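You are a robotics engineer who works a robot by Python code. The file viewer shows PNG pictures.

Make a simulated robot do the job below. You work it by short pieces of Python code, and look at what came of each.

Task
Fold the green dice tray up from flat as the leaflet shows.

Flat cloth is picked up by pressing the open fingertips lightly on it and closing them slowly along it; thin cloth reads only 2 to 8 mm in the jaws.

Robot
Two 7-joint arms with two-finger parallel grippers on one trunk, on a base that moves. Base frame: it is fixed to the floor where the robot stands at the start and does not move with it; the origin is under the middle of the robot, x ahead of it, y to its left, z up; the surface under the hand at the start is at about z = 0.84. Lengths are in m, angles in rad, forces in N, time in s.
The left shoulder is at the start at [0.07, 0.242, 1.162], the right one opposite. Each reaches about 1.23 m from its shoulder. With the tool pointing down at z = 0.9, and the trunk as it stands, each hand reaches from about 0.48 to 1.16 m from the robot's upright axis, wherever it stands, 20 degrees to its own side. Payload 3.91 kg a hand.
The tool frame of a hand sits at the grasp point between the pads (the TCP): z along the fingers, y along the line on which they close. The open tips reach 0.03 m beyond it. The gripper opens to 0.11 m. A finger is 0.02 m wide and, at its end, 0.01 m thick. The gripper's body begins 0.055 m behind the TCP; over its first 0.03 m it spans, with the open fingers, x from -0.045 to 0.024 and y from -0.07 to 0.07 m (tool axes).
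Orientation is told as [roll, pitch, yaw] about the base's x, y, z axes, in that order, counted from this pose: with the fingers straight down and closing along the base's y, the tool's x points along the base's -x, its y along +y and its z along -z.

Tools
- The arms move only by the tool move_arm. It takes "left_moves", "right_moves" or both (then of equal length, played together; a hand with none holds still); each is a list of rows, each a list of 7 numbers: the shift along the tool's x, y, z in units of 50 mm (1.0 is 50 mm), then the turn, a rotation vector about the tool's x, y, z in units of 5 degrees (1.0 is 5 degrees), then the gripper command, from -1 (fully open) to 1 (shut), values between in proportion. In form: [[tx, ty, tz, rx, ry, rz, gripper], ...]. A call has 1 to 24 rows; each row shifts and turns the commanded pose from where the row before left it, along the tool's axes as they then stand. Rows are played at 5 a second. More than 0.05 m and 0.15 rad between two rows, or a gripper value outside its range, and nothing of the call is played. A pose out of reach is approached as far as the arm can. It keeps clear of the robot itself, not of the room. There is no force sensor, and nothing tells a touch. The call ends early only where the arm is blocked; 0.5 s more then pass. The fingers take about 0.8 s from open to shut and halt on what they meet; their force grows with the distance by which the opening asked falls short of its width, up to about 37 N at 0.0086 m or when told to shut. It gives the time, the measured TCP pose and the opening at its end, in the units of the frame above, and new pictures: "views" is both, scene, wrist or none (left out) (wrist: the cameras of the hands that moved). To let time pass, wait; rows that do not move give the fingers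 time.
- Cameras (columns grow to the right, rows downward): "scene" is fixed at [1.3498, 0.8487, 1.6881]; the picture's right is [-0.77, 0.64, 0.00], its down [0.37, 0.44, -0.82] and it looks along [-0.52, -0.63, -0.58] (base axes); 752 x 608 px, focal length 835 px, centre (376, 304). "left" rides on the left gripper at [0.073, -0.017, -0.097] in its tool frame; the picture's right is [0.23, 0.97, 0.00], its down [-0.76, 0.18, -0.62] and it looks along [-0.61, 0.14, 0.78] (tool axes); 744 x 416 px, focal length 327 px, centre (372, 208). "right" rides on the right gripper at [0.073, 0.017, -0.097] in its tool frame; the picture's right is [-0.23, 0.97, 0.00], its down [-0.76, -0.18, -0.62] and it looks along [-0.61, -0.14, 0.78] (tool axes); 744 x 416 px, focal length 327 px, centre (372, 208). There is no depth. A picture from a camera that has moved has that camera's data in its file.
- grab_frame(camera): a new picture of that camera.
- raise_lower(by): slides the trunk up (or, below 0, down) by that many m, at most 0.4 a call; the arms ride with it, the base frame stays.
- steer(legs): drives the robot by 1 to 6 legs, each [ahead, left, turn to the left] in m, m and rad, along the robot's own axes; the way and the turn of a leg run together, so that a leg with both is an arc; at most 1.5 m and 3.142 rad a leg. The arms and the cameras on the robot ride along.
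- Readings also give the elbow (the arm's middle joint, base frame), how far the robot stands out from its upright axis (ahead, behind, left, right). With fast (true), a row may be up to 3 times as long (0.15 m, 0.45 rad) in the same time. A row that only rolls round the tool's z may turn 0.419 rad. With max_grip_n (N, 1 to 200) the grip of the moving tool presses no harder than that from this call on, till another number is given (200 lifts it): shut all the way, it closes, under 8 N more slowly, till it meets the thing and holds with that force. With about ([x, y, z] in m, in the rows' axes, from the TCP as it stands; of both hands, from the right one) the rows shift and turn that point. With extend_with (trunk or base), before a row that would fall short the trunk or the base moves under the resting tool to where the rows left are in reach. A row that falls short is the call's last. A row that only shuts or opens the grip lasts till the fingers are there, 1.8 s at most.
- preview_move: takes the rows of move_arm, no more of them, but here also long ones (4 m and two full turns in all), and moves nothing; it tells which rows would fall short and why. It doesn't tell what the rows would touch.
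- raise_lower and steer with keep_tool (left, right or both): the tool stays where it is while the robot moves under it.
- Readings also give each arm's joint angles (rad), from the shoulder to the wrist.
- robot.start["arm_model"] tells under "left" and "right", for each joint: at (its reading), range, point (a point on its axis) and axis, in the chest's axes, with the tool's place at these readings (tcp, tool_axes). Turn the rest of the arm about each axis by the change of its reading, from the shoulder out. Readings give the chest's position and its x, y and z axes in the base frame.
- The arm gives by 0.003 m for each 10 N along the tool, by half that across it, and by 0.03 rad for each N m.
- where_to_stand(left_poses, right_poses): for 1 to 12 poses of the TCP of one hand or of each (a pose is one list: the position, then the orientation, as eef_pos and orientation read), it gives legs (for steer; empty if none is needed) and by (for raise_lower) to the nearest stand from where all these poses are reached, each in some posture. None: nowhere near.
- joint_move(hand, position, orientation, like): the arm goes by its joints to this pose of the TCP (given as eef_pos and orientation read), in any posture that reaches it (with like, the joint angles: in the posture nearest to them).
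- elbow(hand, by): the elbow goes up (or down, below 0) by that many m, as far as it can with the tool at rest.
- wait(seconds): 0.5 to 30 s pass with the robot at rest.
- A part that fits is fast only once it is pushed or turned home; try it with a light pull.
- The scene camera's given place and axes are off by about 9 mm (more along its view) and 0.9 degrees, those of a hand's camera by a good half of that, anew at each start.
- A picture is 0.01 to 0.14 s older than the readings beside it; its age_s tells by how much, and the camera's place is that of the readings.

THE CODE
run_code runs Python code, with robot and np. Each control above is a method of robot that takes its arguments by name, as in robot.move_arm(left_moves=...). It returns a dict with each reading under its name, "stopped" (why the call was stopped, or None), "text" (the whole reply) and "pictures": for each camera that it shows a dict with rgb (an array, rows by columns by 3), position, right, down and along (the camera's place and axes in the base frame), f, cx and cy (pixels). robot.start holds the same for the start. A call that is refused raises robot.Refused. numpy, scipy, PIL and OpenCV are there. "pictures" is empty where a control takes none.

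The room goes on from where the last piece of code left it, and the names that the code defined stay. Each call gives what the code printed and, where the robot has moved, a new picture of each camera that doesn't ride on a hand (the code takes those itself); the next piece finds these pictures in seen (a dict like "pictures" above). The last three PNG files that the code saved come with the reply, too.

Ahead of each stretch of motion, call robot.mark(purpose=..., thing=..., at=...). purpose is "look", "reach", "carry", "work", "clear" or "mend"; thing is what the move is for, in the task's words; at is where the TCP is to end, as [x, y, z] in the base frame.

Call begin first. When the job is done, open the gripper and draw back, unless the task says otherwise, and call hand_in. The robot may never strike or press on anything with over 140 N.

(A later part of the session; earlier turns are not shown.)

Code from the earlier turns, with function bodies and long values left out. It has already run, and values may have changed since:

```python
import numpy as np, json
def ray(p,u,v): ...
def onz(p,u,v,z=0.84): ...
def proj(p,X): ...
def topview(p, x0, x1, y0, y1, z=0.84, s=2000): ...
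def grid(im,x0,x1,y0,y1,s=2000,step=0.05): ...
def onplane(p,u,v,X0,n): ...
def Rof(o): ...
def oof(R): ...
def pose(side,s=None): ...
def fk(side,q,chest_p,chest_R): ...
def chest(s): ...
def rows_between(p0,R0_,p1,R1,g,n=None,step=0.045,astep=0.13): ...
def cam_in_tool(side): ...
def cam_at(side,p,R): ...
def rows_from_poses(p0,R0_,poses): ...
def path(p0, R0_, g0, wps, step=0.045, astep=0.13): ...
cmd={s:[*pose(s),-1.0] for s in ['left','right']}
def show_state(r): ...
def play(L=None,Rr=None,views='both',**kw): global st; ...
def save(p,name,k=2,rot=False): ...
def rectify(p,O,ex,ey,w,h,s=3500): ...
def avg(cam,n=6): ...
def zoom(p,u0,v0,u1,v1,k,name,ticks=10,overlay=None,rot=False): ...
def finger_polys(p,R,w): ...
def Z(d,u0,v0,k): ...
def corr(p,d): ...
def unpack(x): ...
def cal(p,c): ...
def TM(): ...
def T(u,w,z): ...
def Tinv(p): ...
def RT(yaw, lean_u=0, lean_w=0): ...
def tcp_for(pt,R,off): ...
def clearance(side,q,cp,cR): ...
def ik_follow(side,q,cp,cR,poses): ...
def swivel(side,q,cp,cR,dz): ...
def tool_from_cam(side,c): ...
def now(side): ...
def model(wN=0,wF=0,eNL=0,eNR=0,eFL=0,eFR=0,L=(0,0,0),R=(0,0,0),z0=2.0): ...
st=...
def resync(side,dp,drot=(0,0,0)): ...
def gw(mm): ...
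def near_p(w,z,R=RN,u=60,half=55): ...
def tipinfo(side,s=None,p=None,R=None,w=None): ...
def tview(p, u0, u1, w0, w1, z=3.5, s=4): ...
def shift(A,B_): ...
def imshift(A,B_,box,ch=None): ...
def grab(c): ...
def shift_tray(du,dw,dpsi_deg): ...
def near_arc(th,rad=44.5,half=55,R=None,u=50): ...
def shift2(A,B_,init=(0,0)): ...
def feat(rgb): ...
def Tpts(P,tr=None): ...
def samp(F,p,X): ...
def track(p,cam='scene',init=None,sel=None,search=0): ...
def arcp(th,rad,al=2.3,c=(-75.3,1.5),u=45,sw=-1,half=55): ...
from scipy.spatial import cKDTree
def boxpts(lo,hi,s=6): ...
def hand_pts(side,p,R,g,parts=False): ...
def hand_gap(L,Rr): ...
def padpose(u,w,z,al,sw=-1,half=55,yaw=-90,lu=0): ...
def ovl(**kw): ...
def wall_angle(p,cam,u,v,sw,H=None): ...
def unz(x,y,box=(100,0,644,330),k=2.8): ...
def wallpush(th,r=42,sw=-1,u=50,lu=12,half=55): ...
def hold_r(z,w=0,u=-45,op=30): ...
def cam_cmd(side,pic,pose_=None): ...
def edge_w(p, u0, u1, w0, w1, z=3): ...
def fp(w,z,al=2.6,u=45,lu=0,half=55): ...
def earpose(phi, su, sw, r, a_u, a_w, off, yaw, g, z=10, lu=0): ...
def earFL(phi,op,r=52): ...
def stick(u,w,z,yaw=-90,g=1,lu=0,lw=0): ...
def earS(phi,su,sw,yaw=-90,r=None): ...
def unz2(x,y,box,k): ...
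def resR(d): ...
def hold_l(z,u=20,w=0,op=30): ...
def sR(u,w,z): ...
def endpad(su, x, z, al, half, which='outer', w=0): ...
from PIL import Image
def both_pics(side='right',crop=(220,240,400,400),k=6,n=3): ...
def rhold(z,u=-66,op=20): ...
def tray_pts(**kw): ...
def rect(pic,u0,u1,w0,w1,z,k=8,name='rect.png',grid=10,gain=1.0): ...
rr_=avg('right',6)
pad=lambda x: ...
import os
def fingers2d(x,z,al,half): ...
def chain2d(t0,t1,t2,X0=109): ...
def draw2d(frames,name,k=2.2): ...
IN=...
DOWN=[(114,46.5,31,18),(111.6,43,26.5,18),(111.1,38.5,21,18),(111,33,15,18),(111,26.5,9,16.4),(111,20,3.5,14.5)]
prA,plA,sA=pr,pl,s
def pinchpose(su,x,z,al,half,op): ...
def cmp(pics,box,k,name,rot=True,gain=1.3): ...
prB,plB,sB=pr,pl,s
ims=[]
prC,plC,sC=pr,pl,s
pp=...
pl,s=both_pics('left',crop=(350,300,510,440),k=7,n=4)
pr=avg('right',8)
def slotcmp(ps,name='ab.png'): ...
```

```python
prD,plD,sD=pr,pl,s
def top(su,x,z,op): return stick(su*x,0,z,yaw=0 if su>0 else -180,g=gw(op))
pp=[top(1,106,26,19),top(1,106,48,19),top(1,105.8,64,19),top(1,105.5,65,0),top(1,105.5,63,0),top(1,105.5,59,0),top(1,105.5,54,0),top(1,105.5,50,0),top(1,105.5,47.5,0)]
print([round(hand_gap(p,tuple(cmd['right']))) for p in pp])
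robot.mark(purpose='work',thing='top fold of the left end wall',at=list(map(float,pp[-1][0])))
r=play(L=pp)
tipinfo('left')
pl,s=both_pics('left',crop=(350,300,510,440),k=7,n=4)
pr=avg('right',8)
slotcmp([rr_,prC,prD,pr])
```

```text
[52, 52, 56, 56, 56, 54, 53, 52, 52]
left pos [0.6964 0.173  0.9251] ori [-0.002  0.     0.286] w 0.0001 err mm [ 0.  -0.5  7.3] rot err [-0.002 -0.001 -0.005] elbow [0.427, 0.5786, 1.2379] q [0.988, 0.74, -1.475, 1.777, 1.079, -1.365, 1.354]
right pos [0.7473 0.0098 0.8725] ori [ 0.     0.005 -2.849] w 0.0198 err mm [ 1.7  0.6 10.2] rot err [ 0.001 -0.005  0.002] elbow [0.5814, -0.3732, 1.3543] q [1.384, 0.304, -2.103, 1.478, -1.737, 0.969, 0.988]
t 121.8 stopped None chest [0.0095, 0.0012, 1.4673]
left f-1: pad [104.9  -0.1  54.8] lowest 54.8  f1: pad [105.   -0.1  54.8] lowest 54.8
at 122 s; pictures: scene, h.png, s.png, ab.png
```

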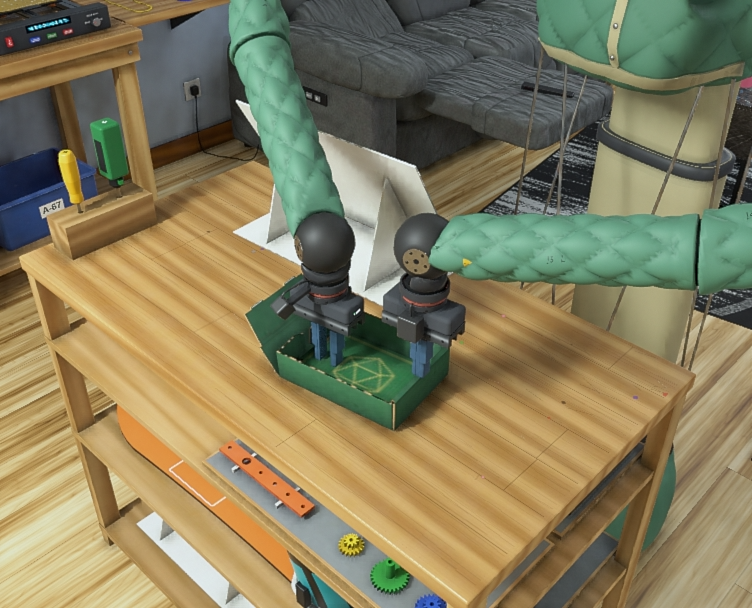

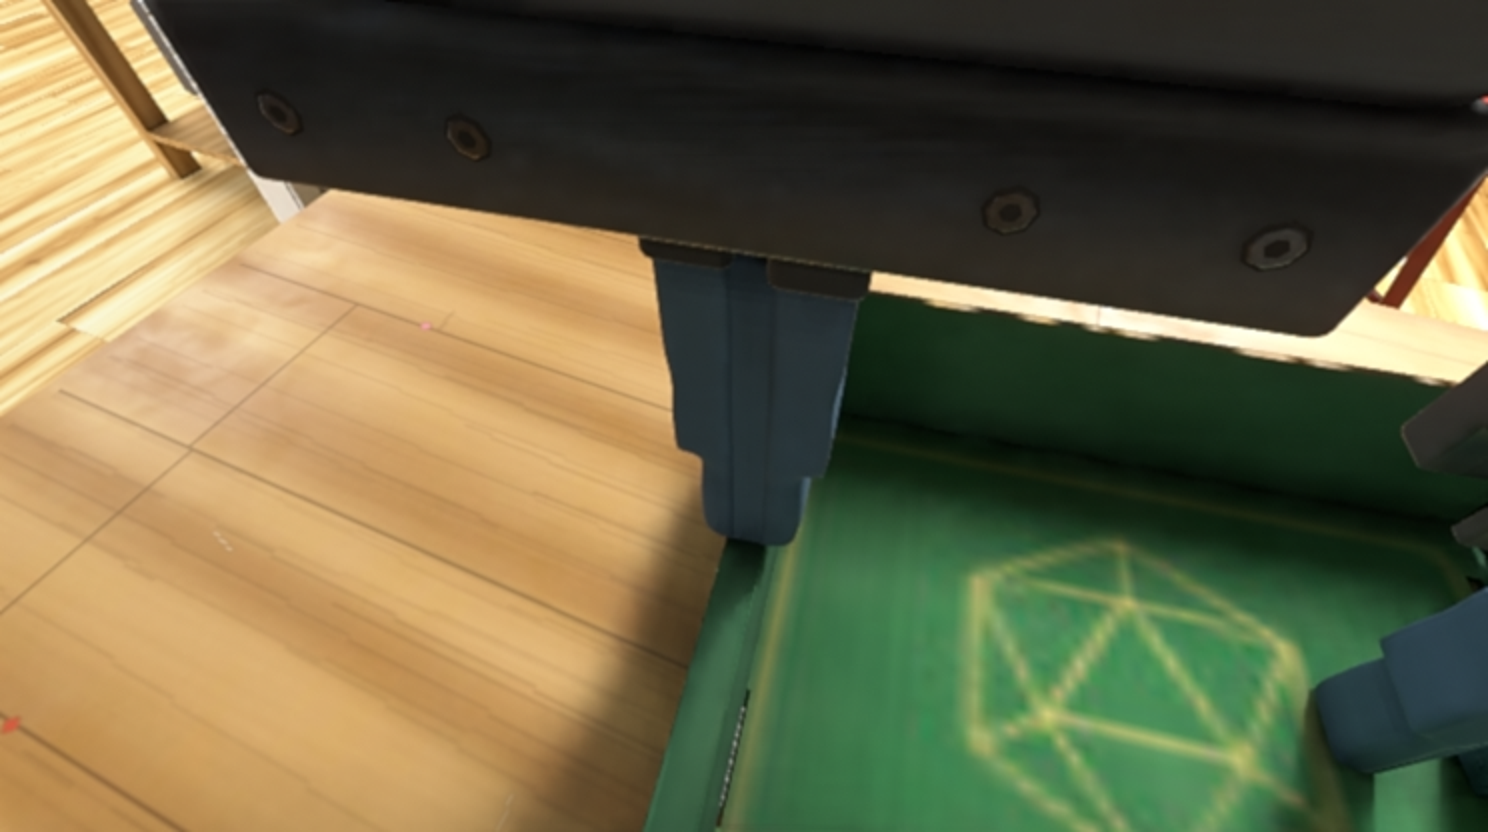

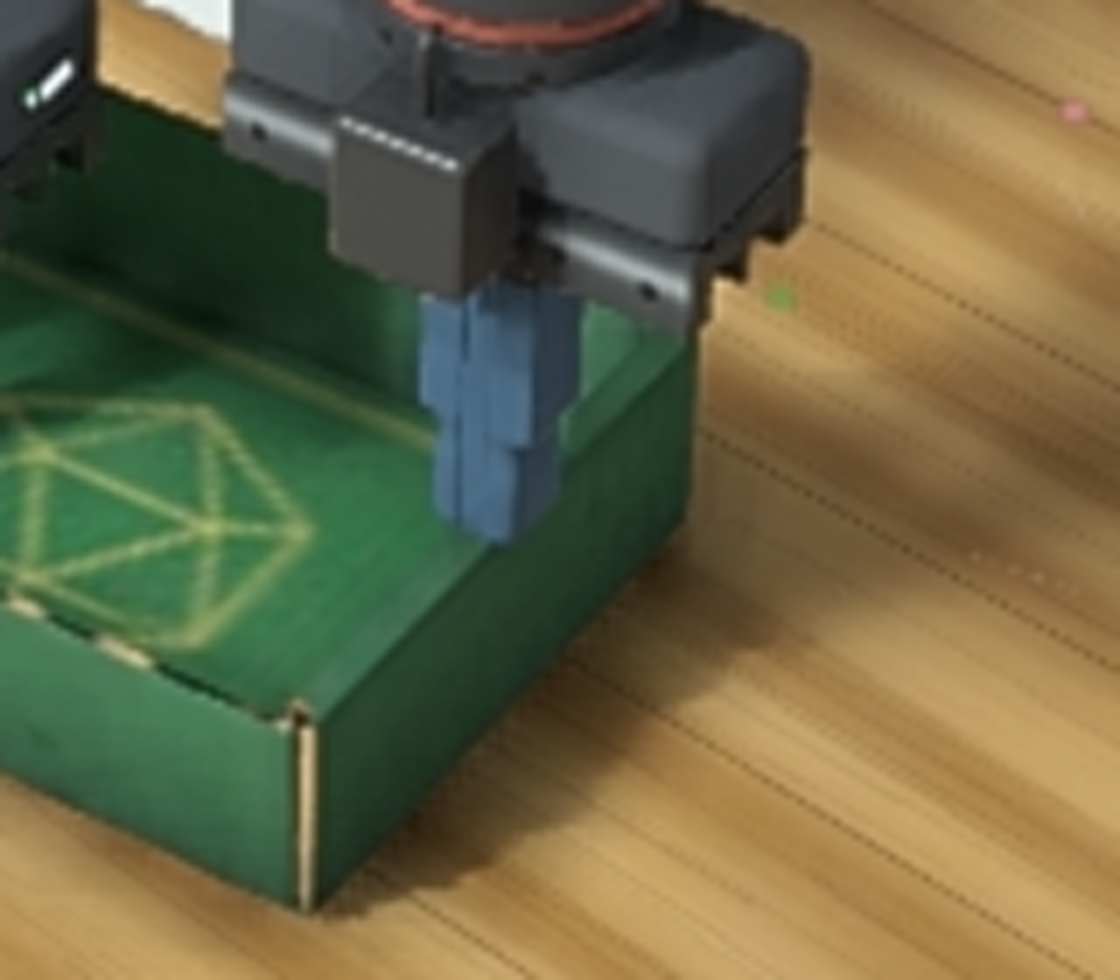

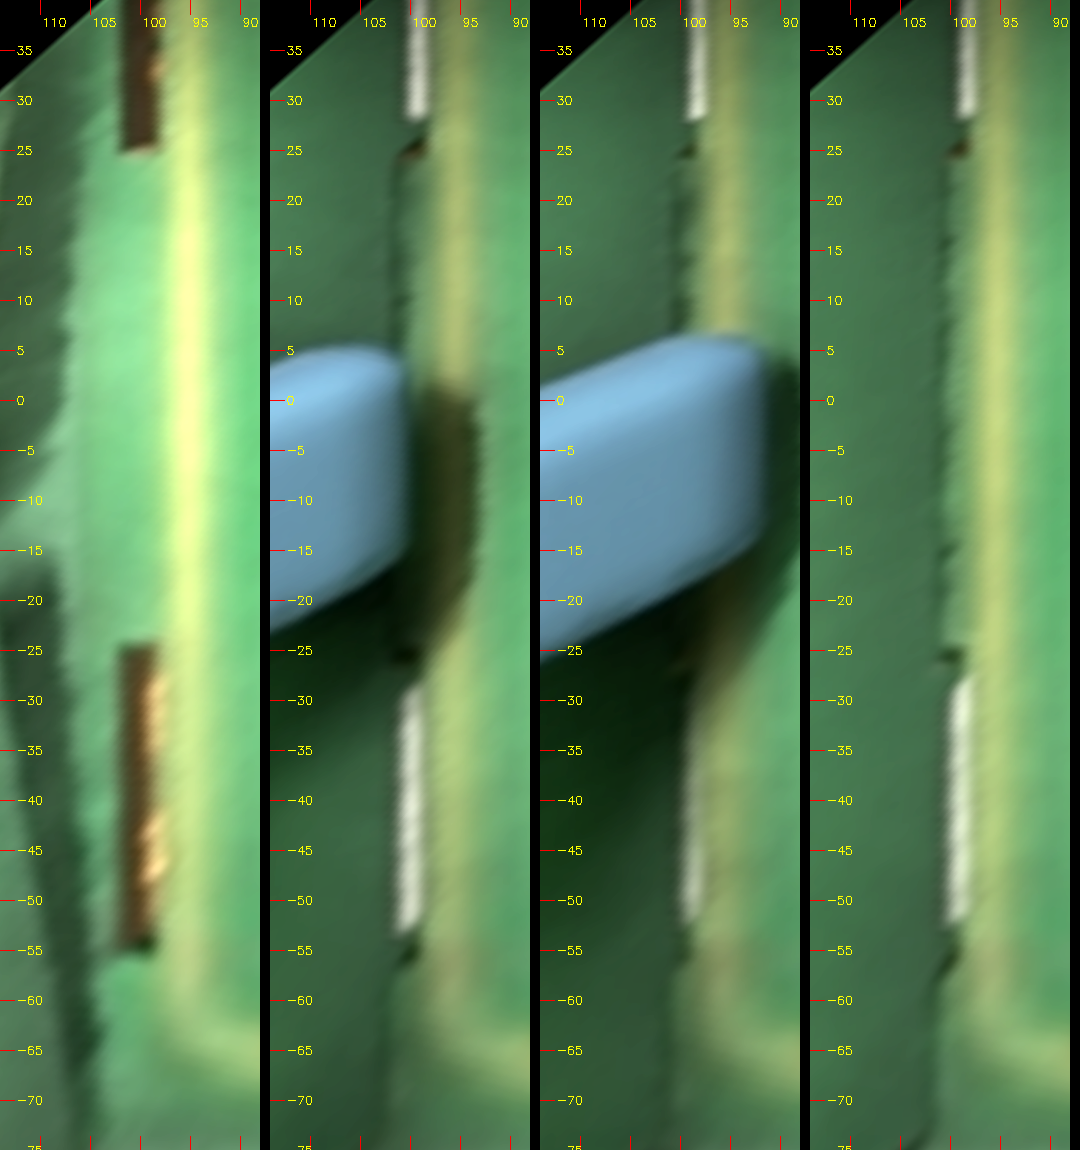

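```python
prE=pr
OUTR=[(78,20,1,10),(84,52,5,11.6),(102,83,12,13.3),(130,105,19,15),(162,113,26,16.6),(192,107,31,18.2),(214,89,33,18.2),(221,66,33,18.2),(212,53,33,18.2)]
pp=[endpad(-1,*w) for w in OUTR]
TP=cKDTree(tray_pts(wN=89,wF=88,eFL=90,eNL=90,eFR=88,eNR=88,R=(53,2,2),L=(90,90,90)))
print('R-tray',[round(TP.query(hand_pts('right',*a))[0].min()*1000) for a in pp])
allr=pp+[endpad(-1,*w) for w in IN+DOWN]+[endpad(-1,110.5,8,0,13),endpad(-1,110.5,9,0,4.5)]
print([round(hand_gap(tuple(cmd['left']),p)) for p in allr])
Q=ik_follow('right',np.array(st['right_joint angles']),*chest(st),allr); print([float(clearance('right',q,*chest(st)).min().round(3)) for q in Q])
rows=rows_from_poses(*cmd['right'][:2],pp); a=np.array(rows); print((np.linalg.norm(a[:,:3],axis=1)*50).round())
pv=robot.preview_move(right_moves=rows); print(pv['text'][:200]); assert 'every row' in pv['text']
assert min(clearance('right',q,*chest(st)).min() for q in Q)>0.03
robot.mark(purpose='reach',thing='inner panel of the right end wall',at=list(map(float,pp[-1][0])))
r=play(Rr=pp)
tipinfo('right')
pr,s=both_pics('right',crop=(200,240,400,400),k=6,n=4)
t=track(s,sel=lambda P:(P[:,1]>-60)&(P[:,1]<20)&(P[:,0]<60))
```

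```text
R-tray [14, 17, 38, 32, 16, 25, 20, 11, 9]
[55, 66, 93, 135, 169, 198, 221, 231, 225, 215, 204, 191, 180, 169, 154, 142, 137, 134, 125, 114, 103, 95, 89, 83, 92]
[0.099, 0.113, 0.124, 0.126, 0.117, 0.101, 0.083, 0.068, 0.059, 0.058, 0.061, 0.064, 0.066, 0.067, 0.067, 0.066, 0.063, 0.065, 0.075, 0.086, 0.094, 0.099, 0.102, 0.098, 0.099]
[28. 33. 38. 38. 36. 32. 29. 24. 16.]
every row is in reach
left pos [0.6967 0.1727 0.9249] ori [0.004 0.    0.286] w 0.0001 err mm [ 0.3 -0.8  7.1] rot err [ 0.004  0.001 -0.005] elbow [0.4292, 0.5826, 1.2403] q [1.002, 0.744, -1.492, 1.784, 1.086, -1.36, 1.361]
right pos [ 0.787  -0.1329  0.9295] ori [-0.576 -0.004 -2.851] w 0.0359 err mm [-0.8 -1.2  1.1] rot err [-0.001  0.004 -0.   ] elbow [0.4904, -0.5506, 1.3157] q [1.241, 0.668, -1.787, 1.456, -1.182, 0.89, 0.234]
t 124.5 stopped None chest [0.0116, -0.001, 1.467]
right f-1: pad [-182.6   -1.2   73.8] lowest 73.8  f1: pad [-212.7   -1.2   54.3] lowest 48.8
track: du,dw -0.36 0.31 dpsi 0.06 corr 1.00 n 5567
at 125 s; pictures: scene, h.png, s.png
```

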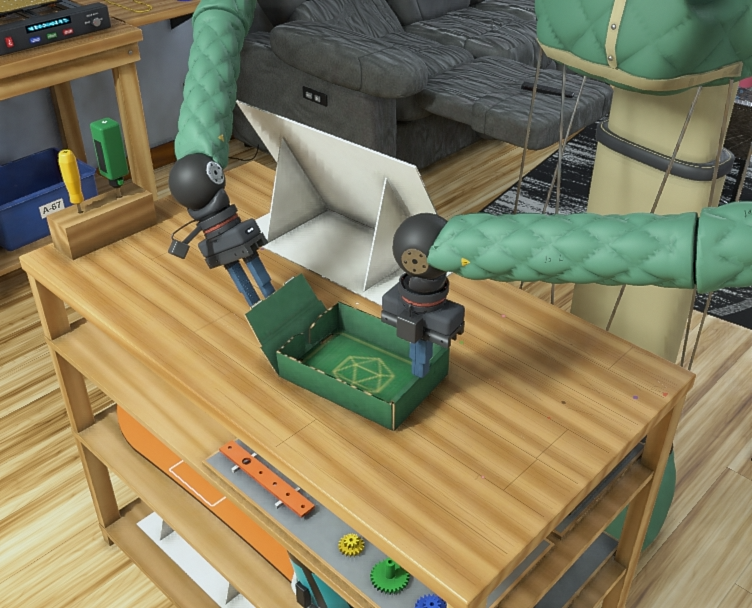

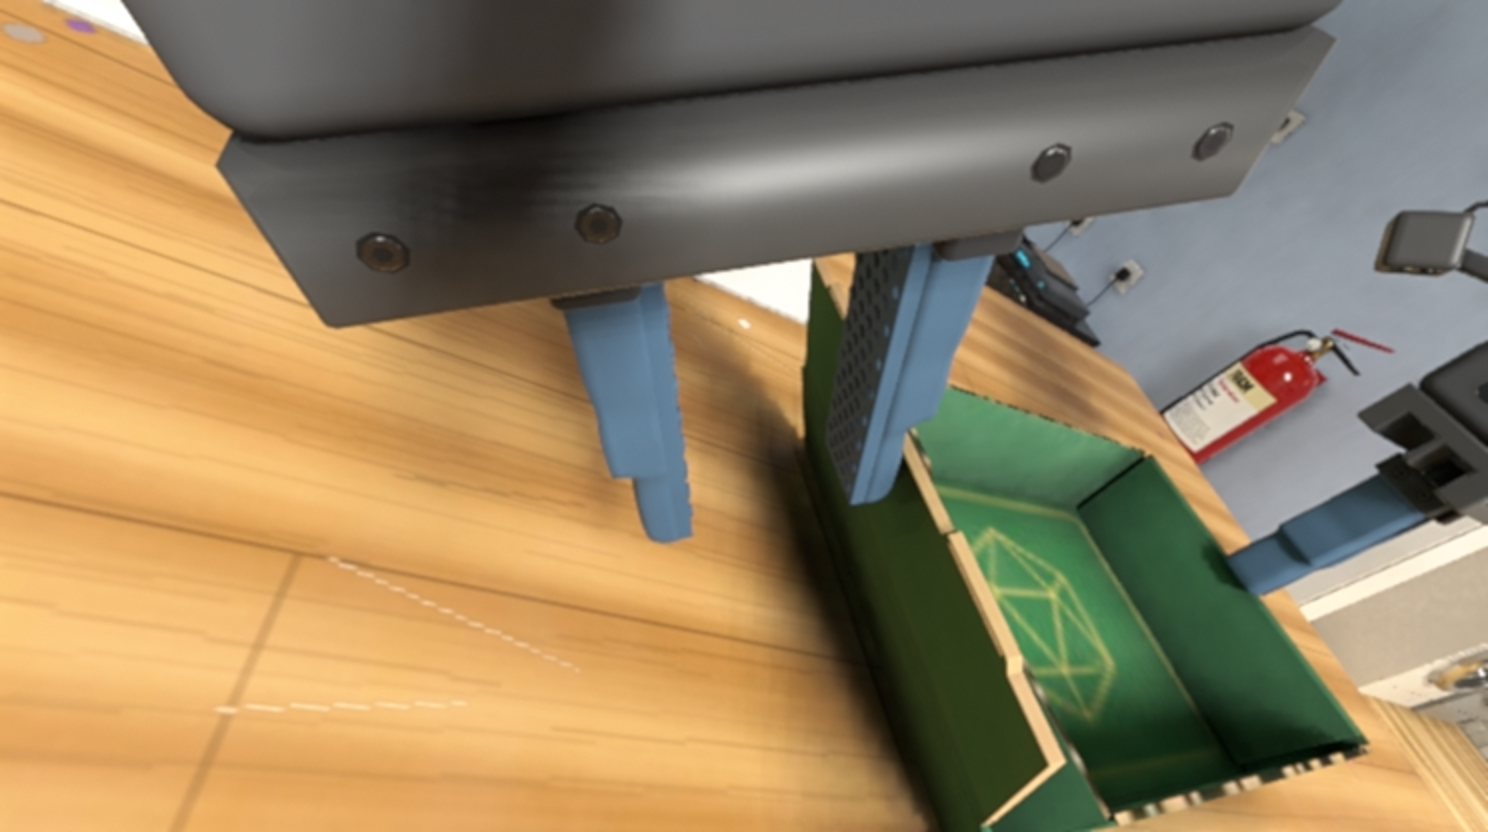

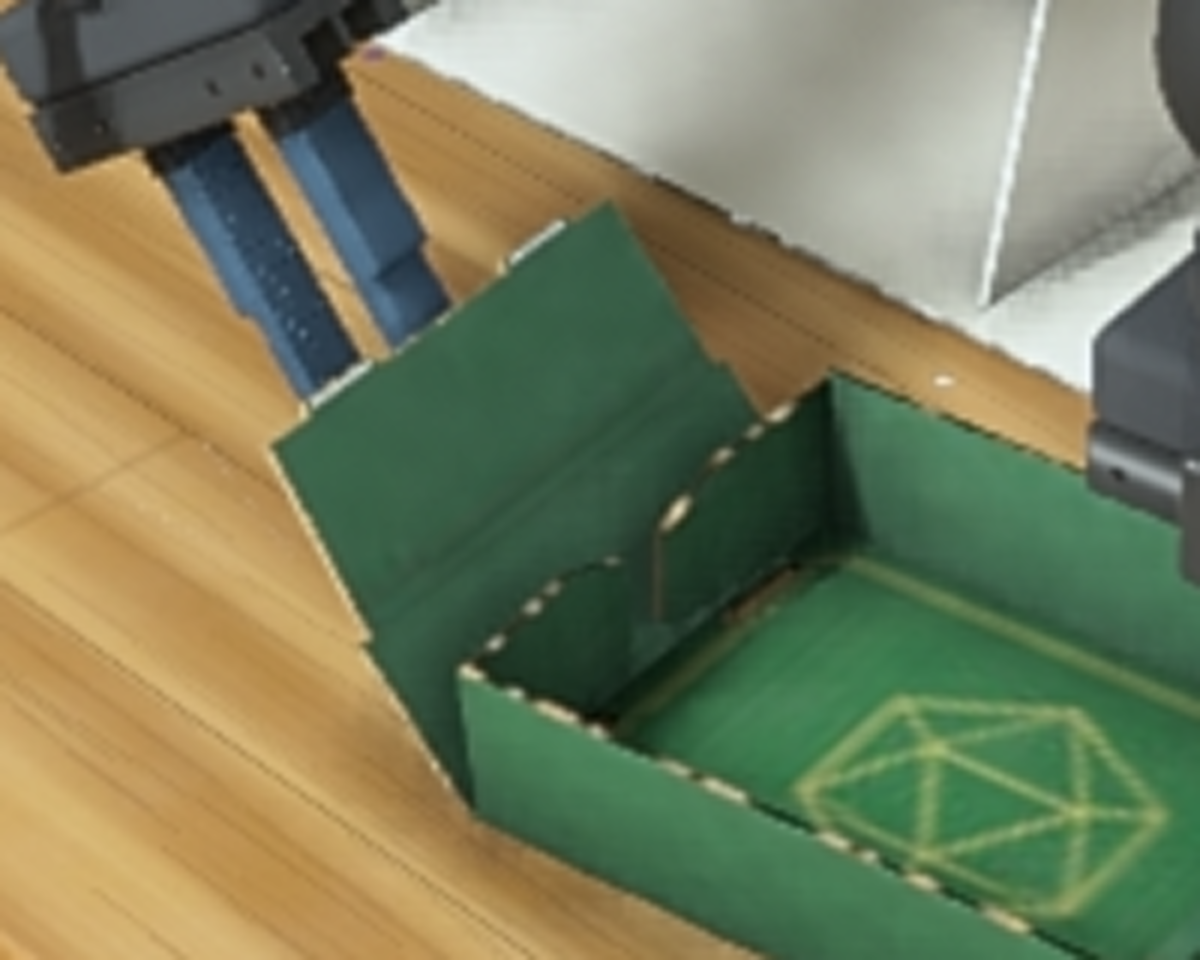

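```python
pp=[endpad(-1,x-1,z,al,18.2) for x,z,al,h in IN]
robot.mark(purpose='work',thing='inner panel of the right end wall',at=list(map(float,pp[-1][0])))
r=play(Rr=pp)
tipinfo('right')
pr,s=both_pics('right',crop=(240,260,400,400),k=7,n=4)
t=track(s,sel=lambda P:(P[:,1]>-60)&(P[:,1]<20)&(P[:,0]<60)&(P[:,0]>-30))
```

```text
left pos [0.6968 0.1727 0.9249] ori [0.004 0.    0.286] w 0.0001 err mm [ 0.4 -0.8  7.1] rot err [ 0.004  0.001 -0.005] elbow [0.429, 0.5827, 1.2413] q [1.0, 0.744, -1.494, 1.782, 1.084, -1.36, 1.361]
right pos [ 0.7607 -0.0416  0.9257] ori [-0.572  0.    -2.85 ] w 0.0351 err mm [ 0.3 -1.4 -0.7] rot err [-0.004 -0.001  0.001] elbow [0.5183, -0.5054, 1.3144] q [1.251, 0.574, -1.824, 1.504, -1.257, 0.817, 0.396]
t 126.6 stopped None chest [0.0115, -0.0015, 1.4685]
right f-1: pad [-88.   -0.1  69.7] lowest 69.7  f1: pad [-117.5   -0.1   50.7] lowest 45.3
track: du,dw -0.30 0.38 dpsi -0.15 corr 1.00 n 3120
at 127 s; pictures: scene, h.png, s.png
```

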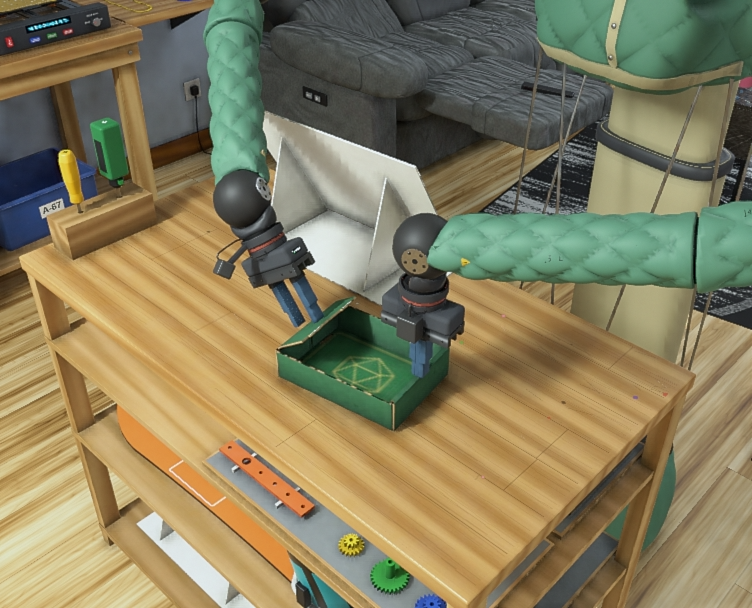

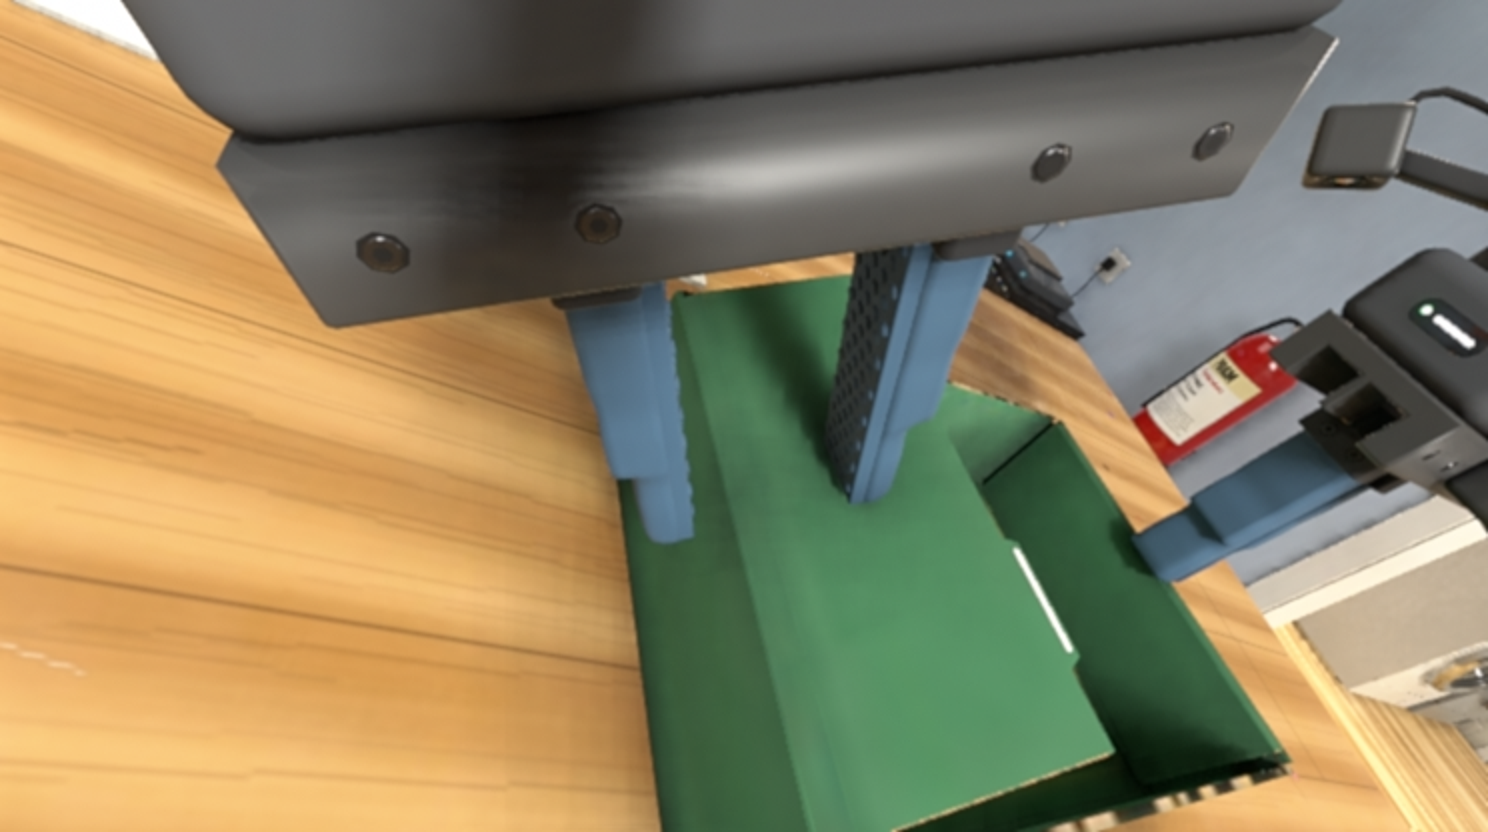

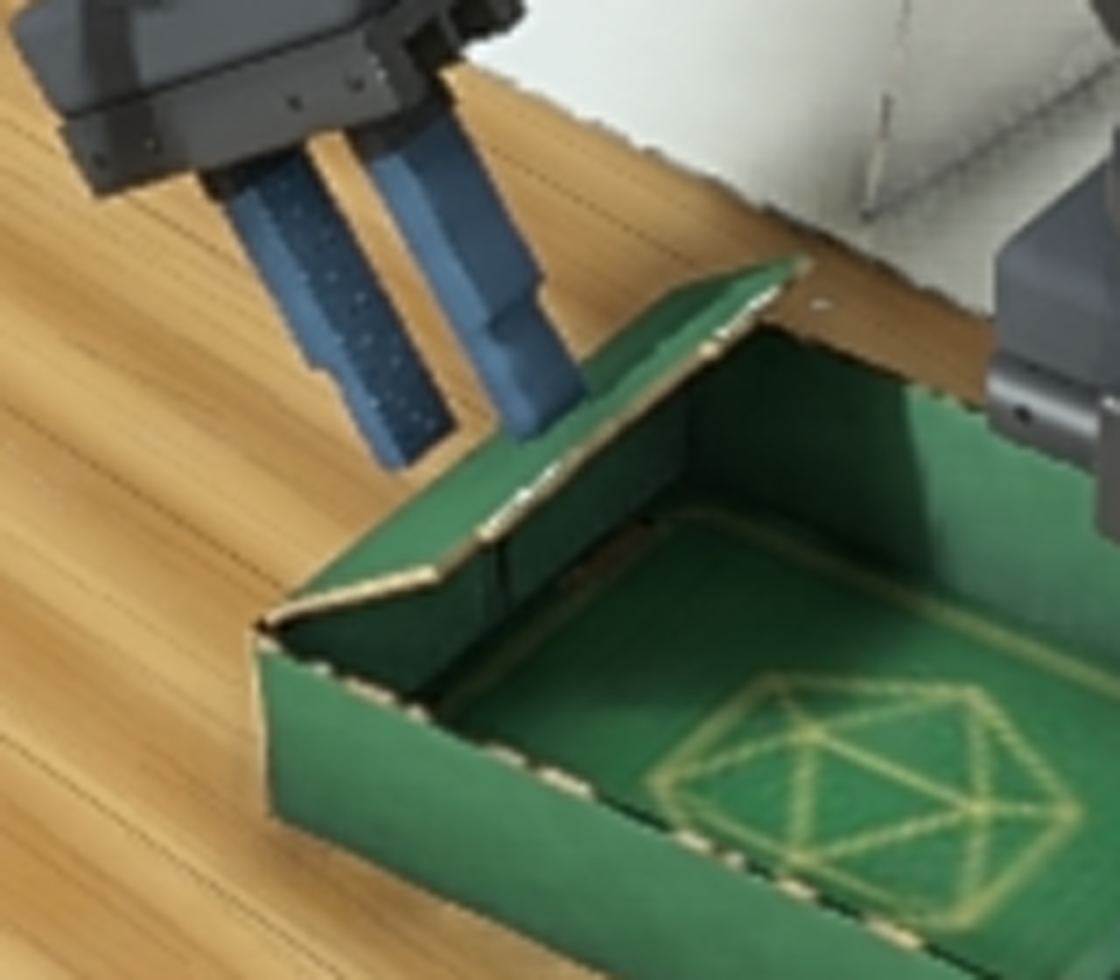

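```python
DOWNR=[(113,46.5,31,18.2),(110.6,43,26.5,18.2),(110.1,38.5,21,18.2),(109.9,33,15,18.2),(109.9,26.5,9,16.6),(109.9,19,3.5,15),(109.9,13,1,13.4),(109.9,8.3,0,13.4)]
pp=[endpad(-1,*w) for w in DOWNR]
robot.mark(purpose='work',thing='inner panel of the right end wall',at=list(map(float,pp[-1][0])))
r=play(Rr=pp)
tipinfo('right')
pr,s=both_pics('right',crop=(240,260,400,400),k=7,n=4)
pl=avg('left',4); Image.fromarray(np.ascontiguousarray(np.clip(pl['rgb'][::-1,::-1]*1.3,0,255).astype(np.uint8))).resize((1488,832),Image.BICUBIC).save('l.png')
```

```text
left pos [0.6974 0.1719 0.925 ] ori [0.002 0.    0.286] w 0.0001 err mm [ 1.  -1.6  7.2] rot err [ 0.002  0.001 -0.005] elbow [0.4291, 0.5812, 1.2409] q [1.002, 0.744, -1.492, 1.782, 1.084, -1.36, 1.361]
right pos [ 0.753  -0.0196  0.881 ] ori [-0.002  0.005 -2.852] w 0.0269 err mm [-1.3  0.4  2.4] rot err [ 0.003 -0.004 -0.001] elbow [0.5825, -0.3922, 1.372] q [1.421, 0.339, -2.136, 1.506, -1.712, 0.944, 0.969]
t 128.7 stopped None chest [0.0118, 0.002, 1.4681]
right f-1: pad [-82.2  -1.   10.7] lowest 10.7  f1: pad [-109.1   -1.    10.7] lowest 10.6
at 129 s; pictures: scene, h.png, s.png, l.png
```

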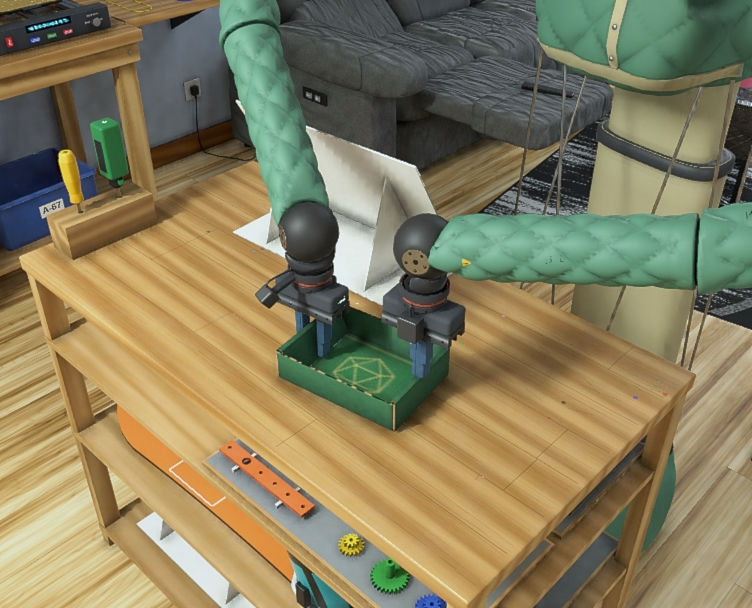

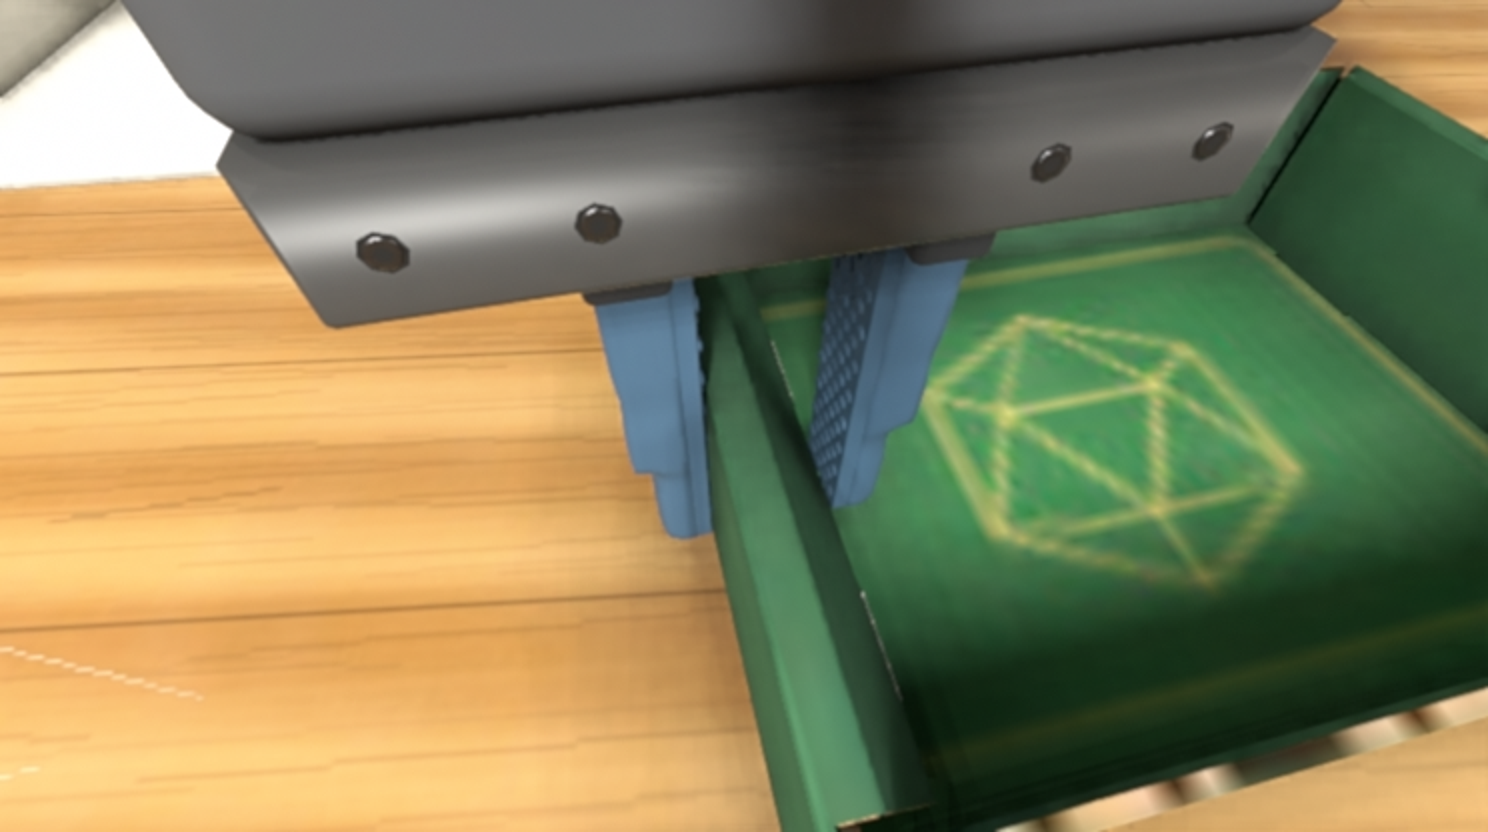

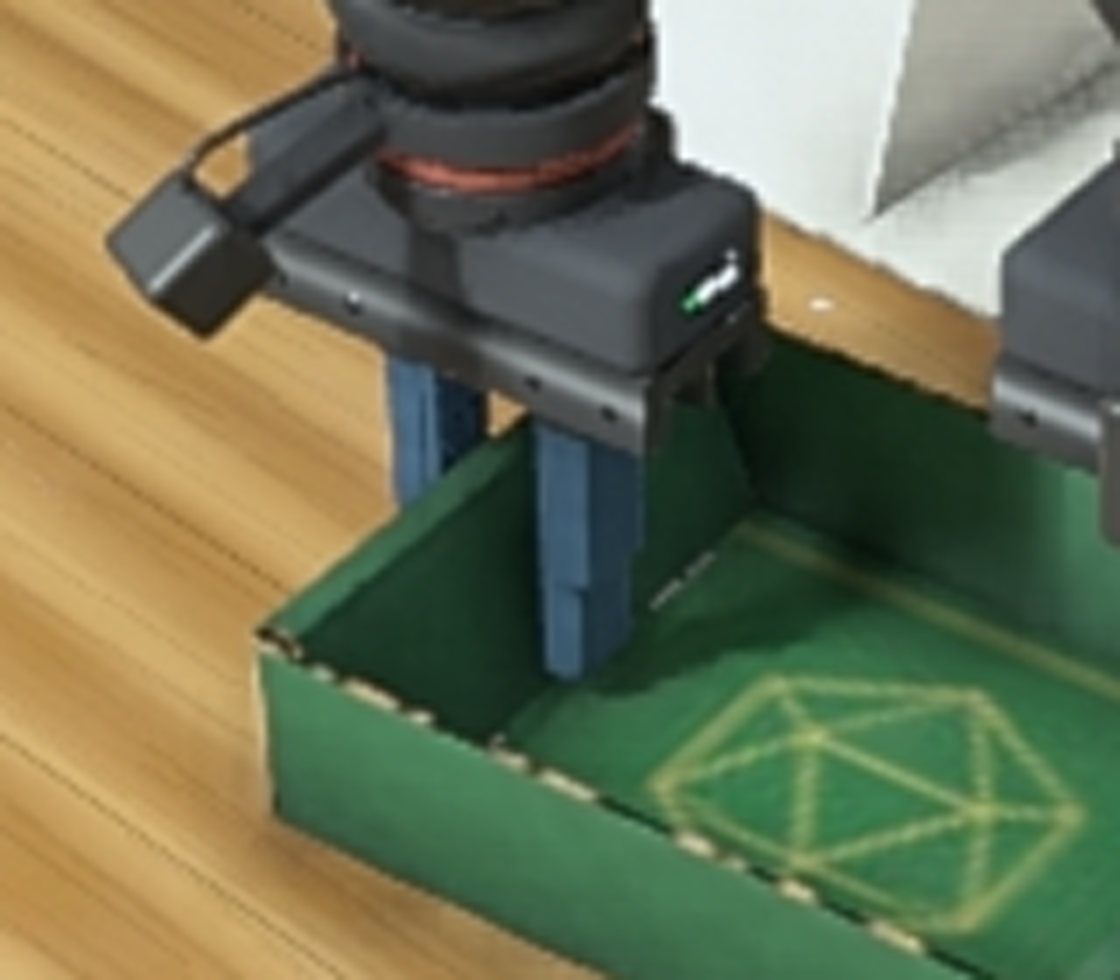

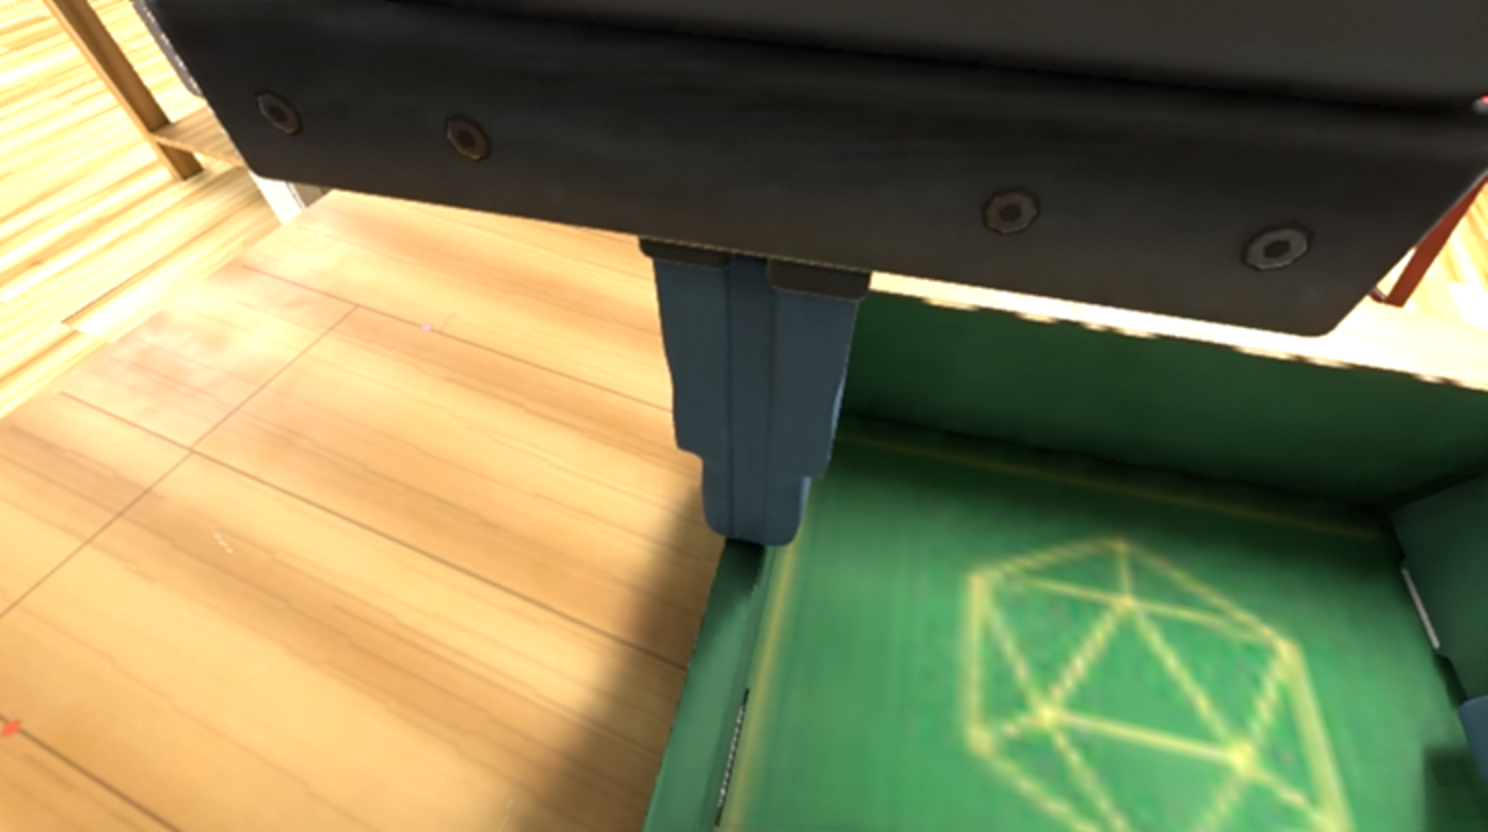

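```python
t=track(s,sel=lambda P:(P[:,1]>-60)&(P[:,1]<20)&(P[:,0]<60)&(P[:,0]>-40))
CLR=[(109.9,9,0,11.6),(109.9,9.8,-0.3,9.8),(109.9,10.3,-0.5,8.0),(109.9,10.6,-0.5,6.2),(109.9,10.6,-0.5,4.4),(109.9,10.6,-0.5,4.4)]
pp=[endpad(-1,*w) for w in CLR]
robot.mark(purpose='work',thing='tabs of the right inner panel into their slots',at=list(map(float,pp[-1][0])))
r=play(Rr=pp)
tipinfo('right')
pr,s=both_pics('right',crop=(240,260,400,400),k=7,n=4)
pl=avg('left',6); cmp([pl],(0,60,110,200),7,'l.png',gain=1.8)
```

```text
track: du,dw 0.71 1.02 dpsi -0.03 corr 1.00 n 3496
left pos [0.6974 0.1722 0.9251] ori [0.002 0.    0.286] w 0.0001 err mm [ 1.  -1.3  7.3] rot err [ 0.002  0.001 -0.005] elbow [0.4285, 0.5823, 1.2432] q [1.002, 0.744, -1.492, 1.784, 1.084, -1.361, 1.361]
right pos [ 0.7555 -0.0278  0.8801] ori [ 0.     0.003 -2.852] w 0.0094 err mm [-1.3  0.6 -0.8] rot err [ 0.009 -0.    -0.001] elbow [0.5791, -0.402, 1.3696] q [1.422, 0.351, -2.136, 1.508, -1.71, 0.946, 0.958]
t 130.2 stopped None chest [0.0119, 0.0026, 1.4668]
right f-1: pad [-99.6  -1.    9.8] lowest 9.8  f1: pad [-109.    -1.     9.8] lowest 9.8
at 130 s; pictures: scene, h.png, s.png, l.png
```

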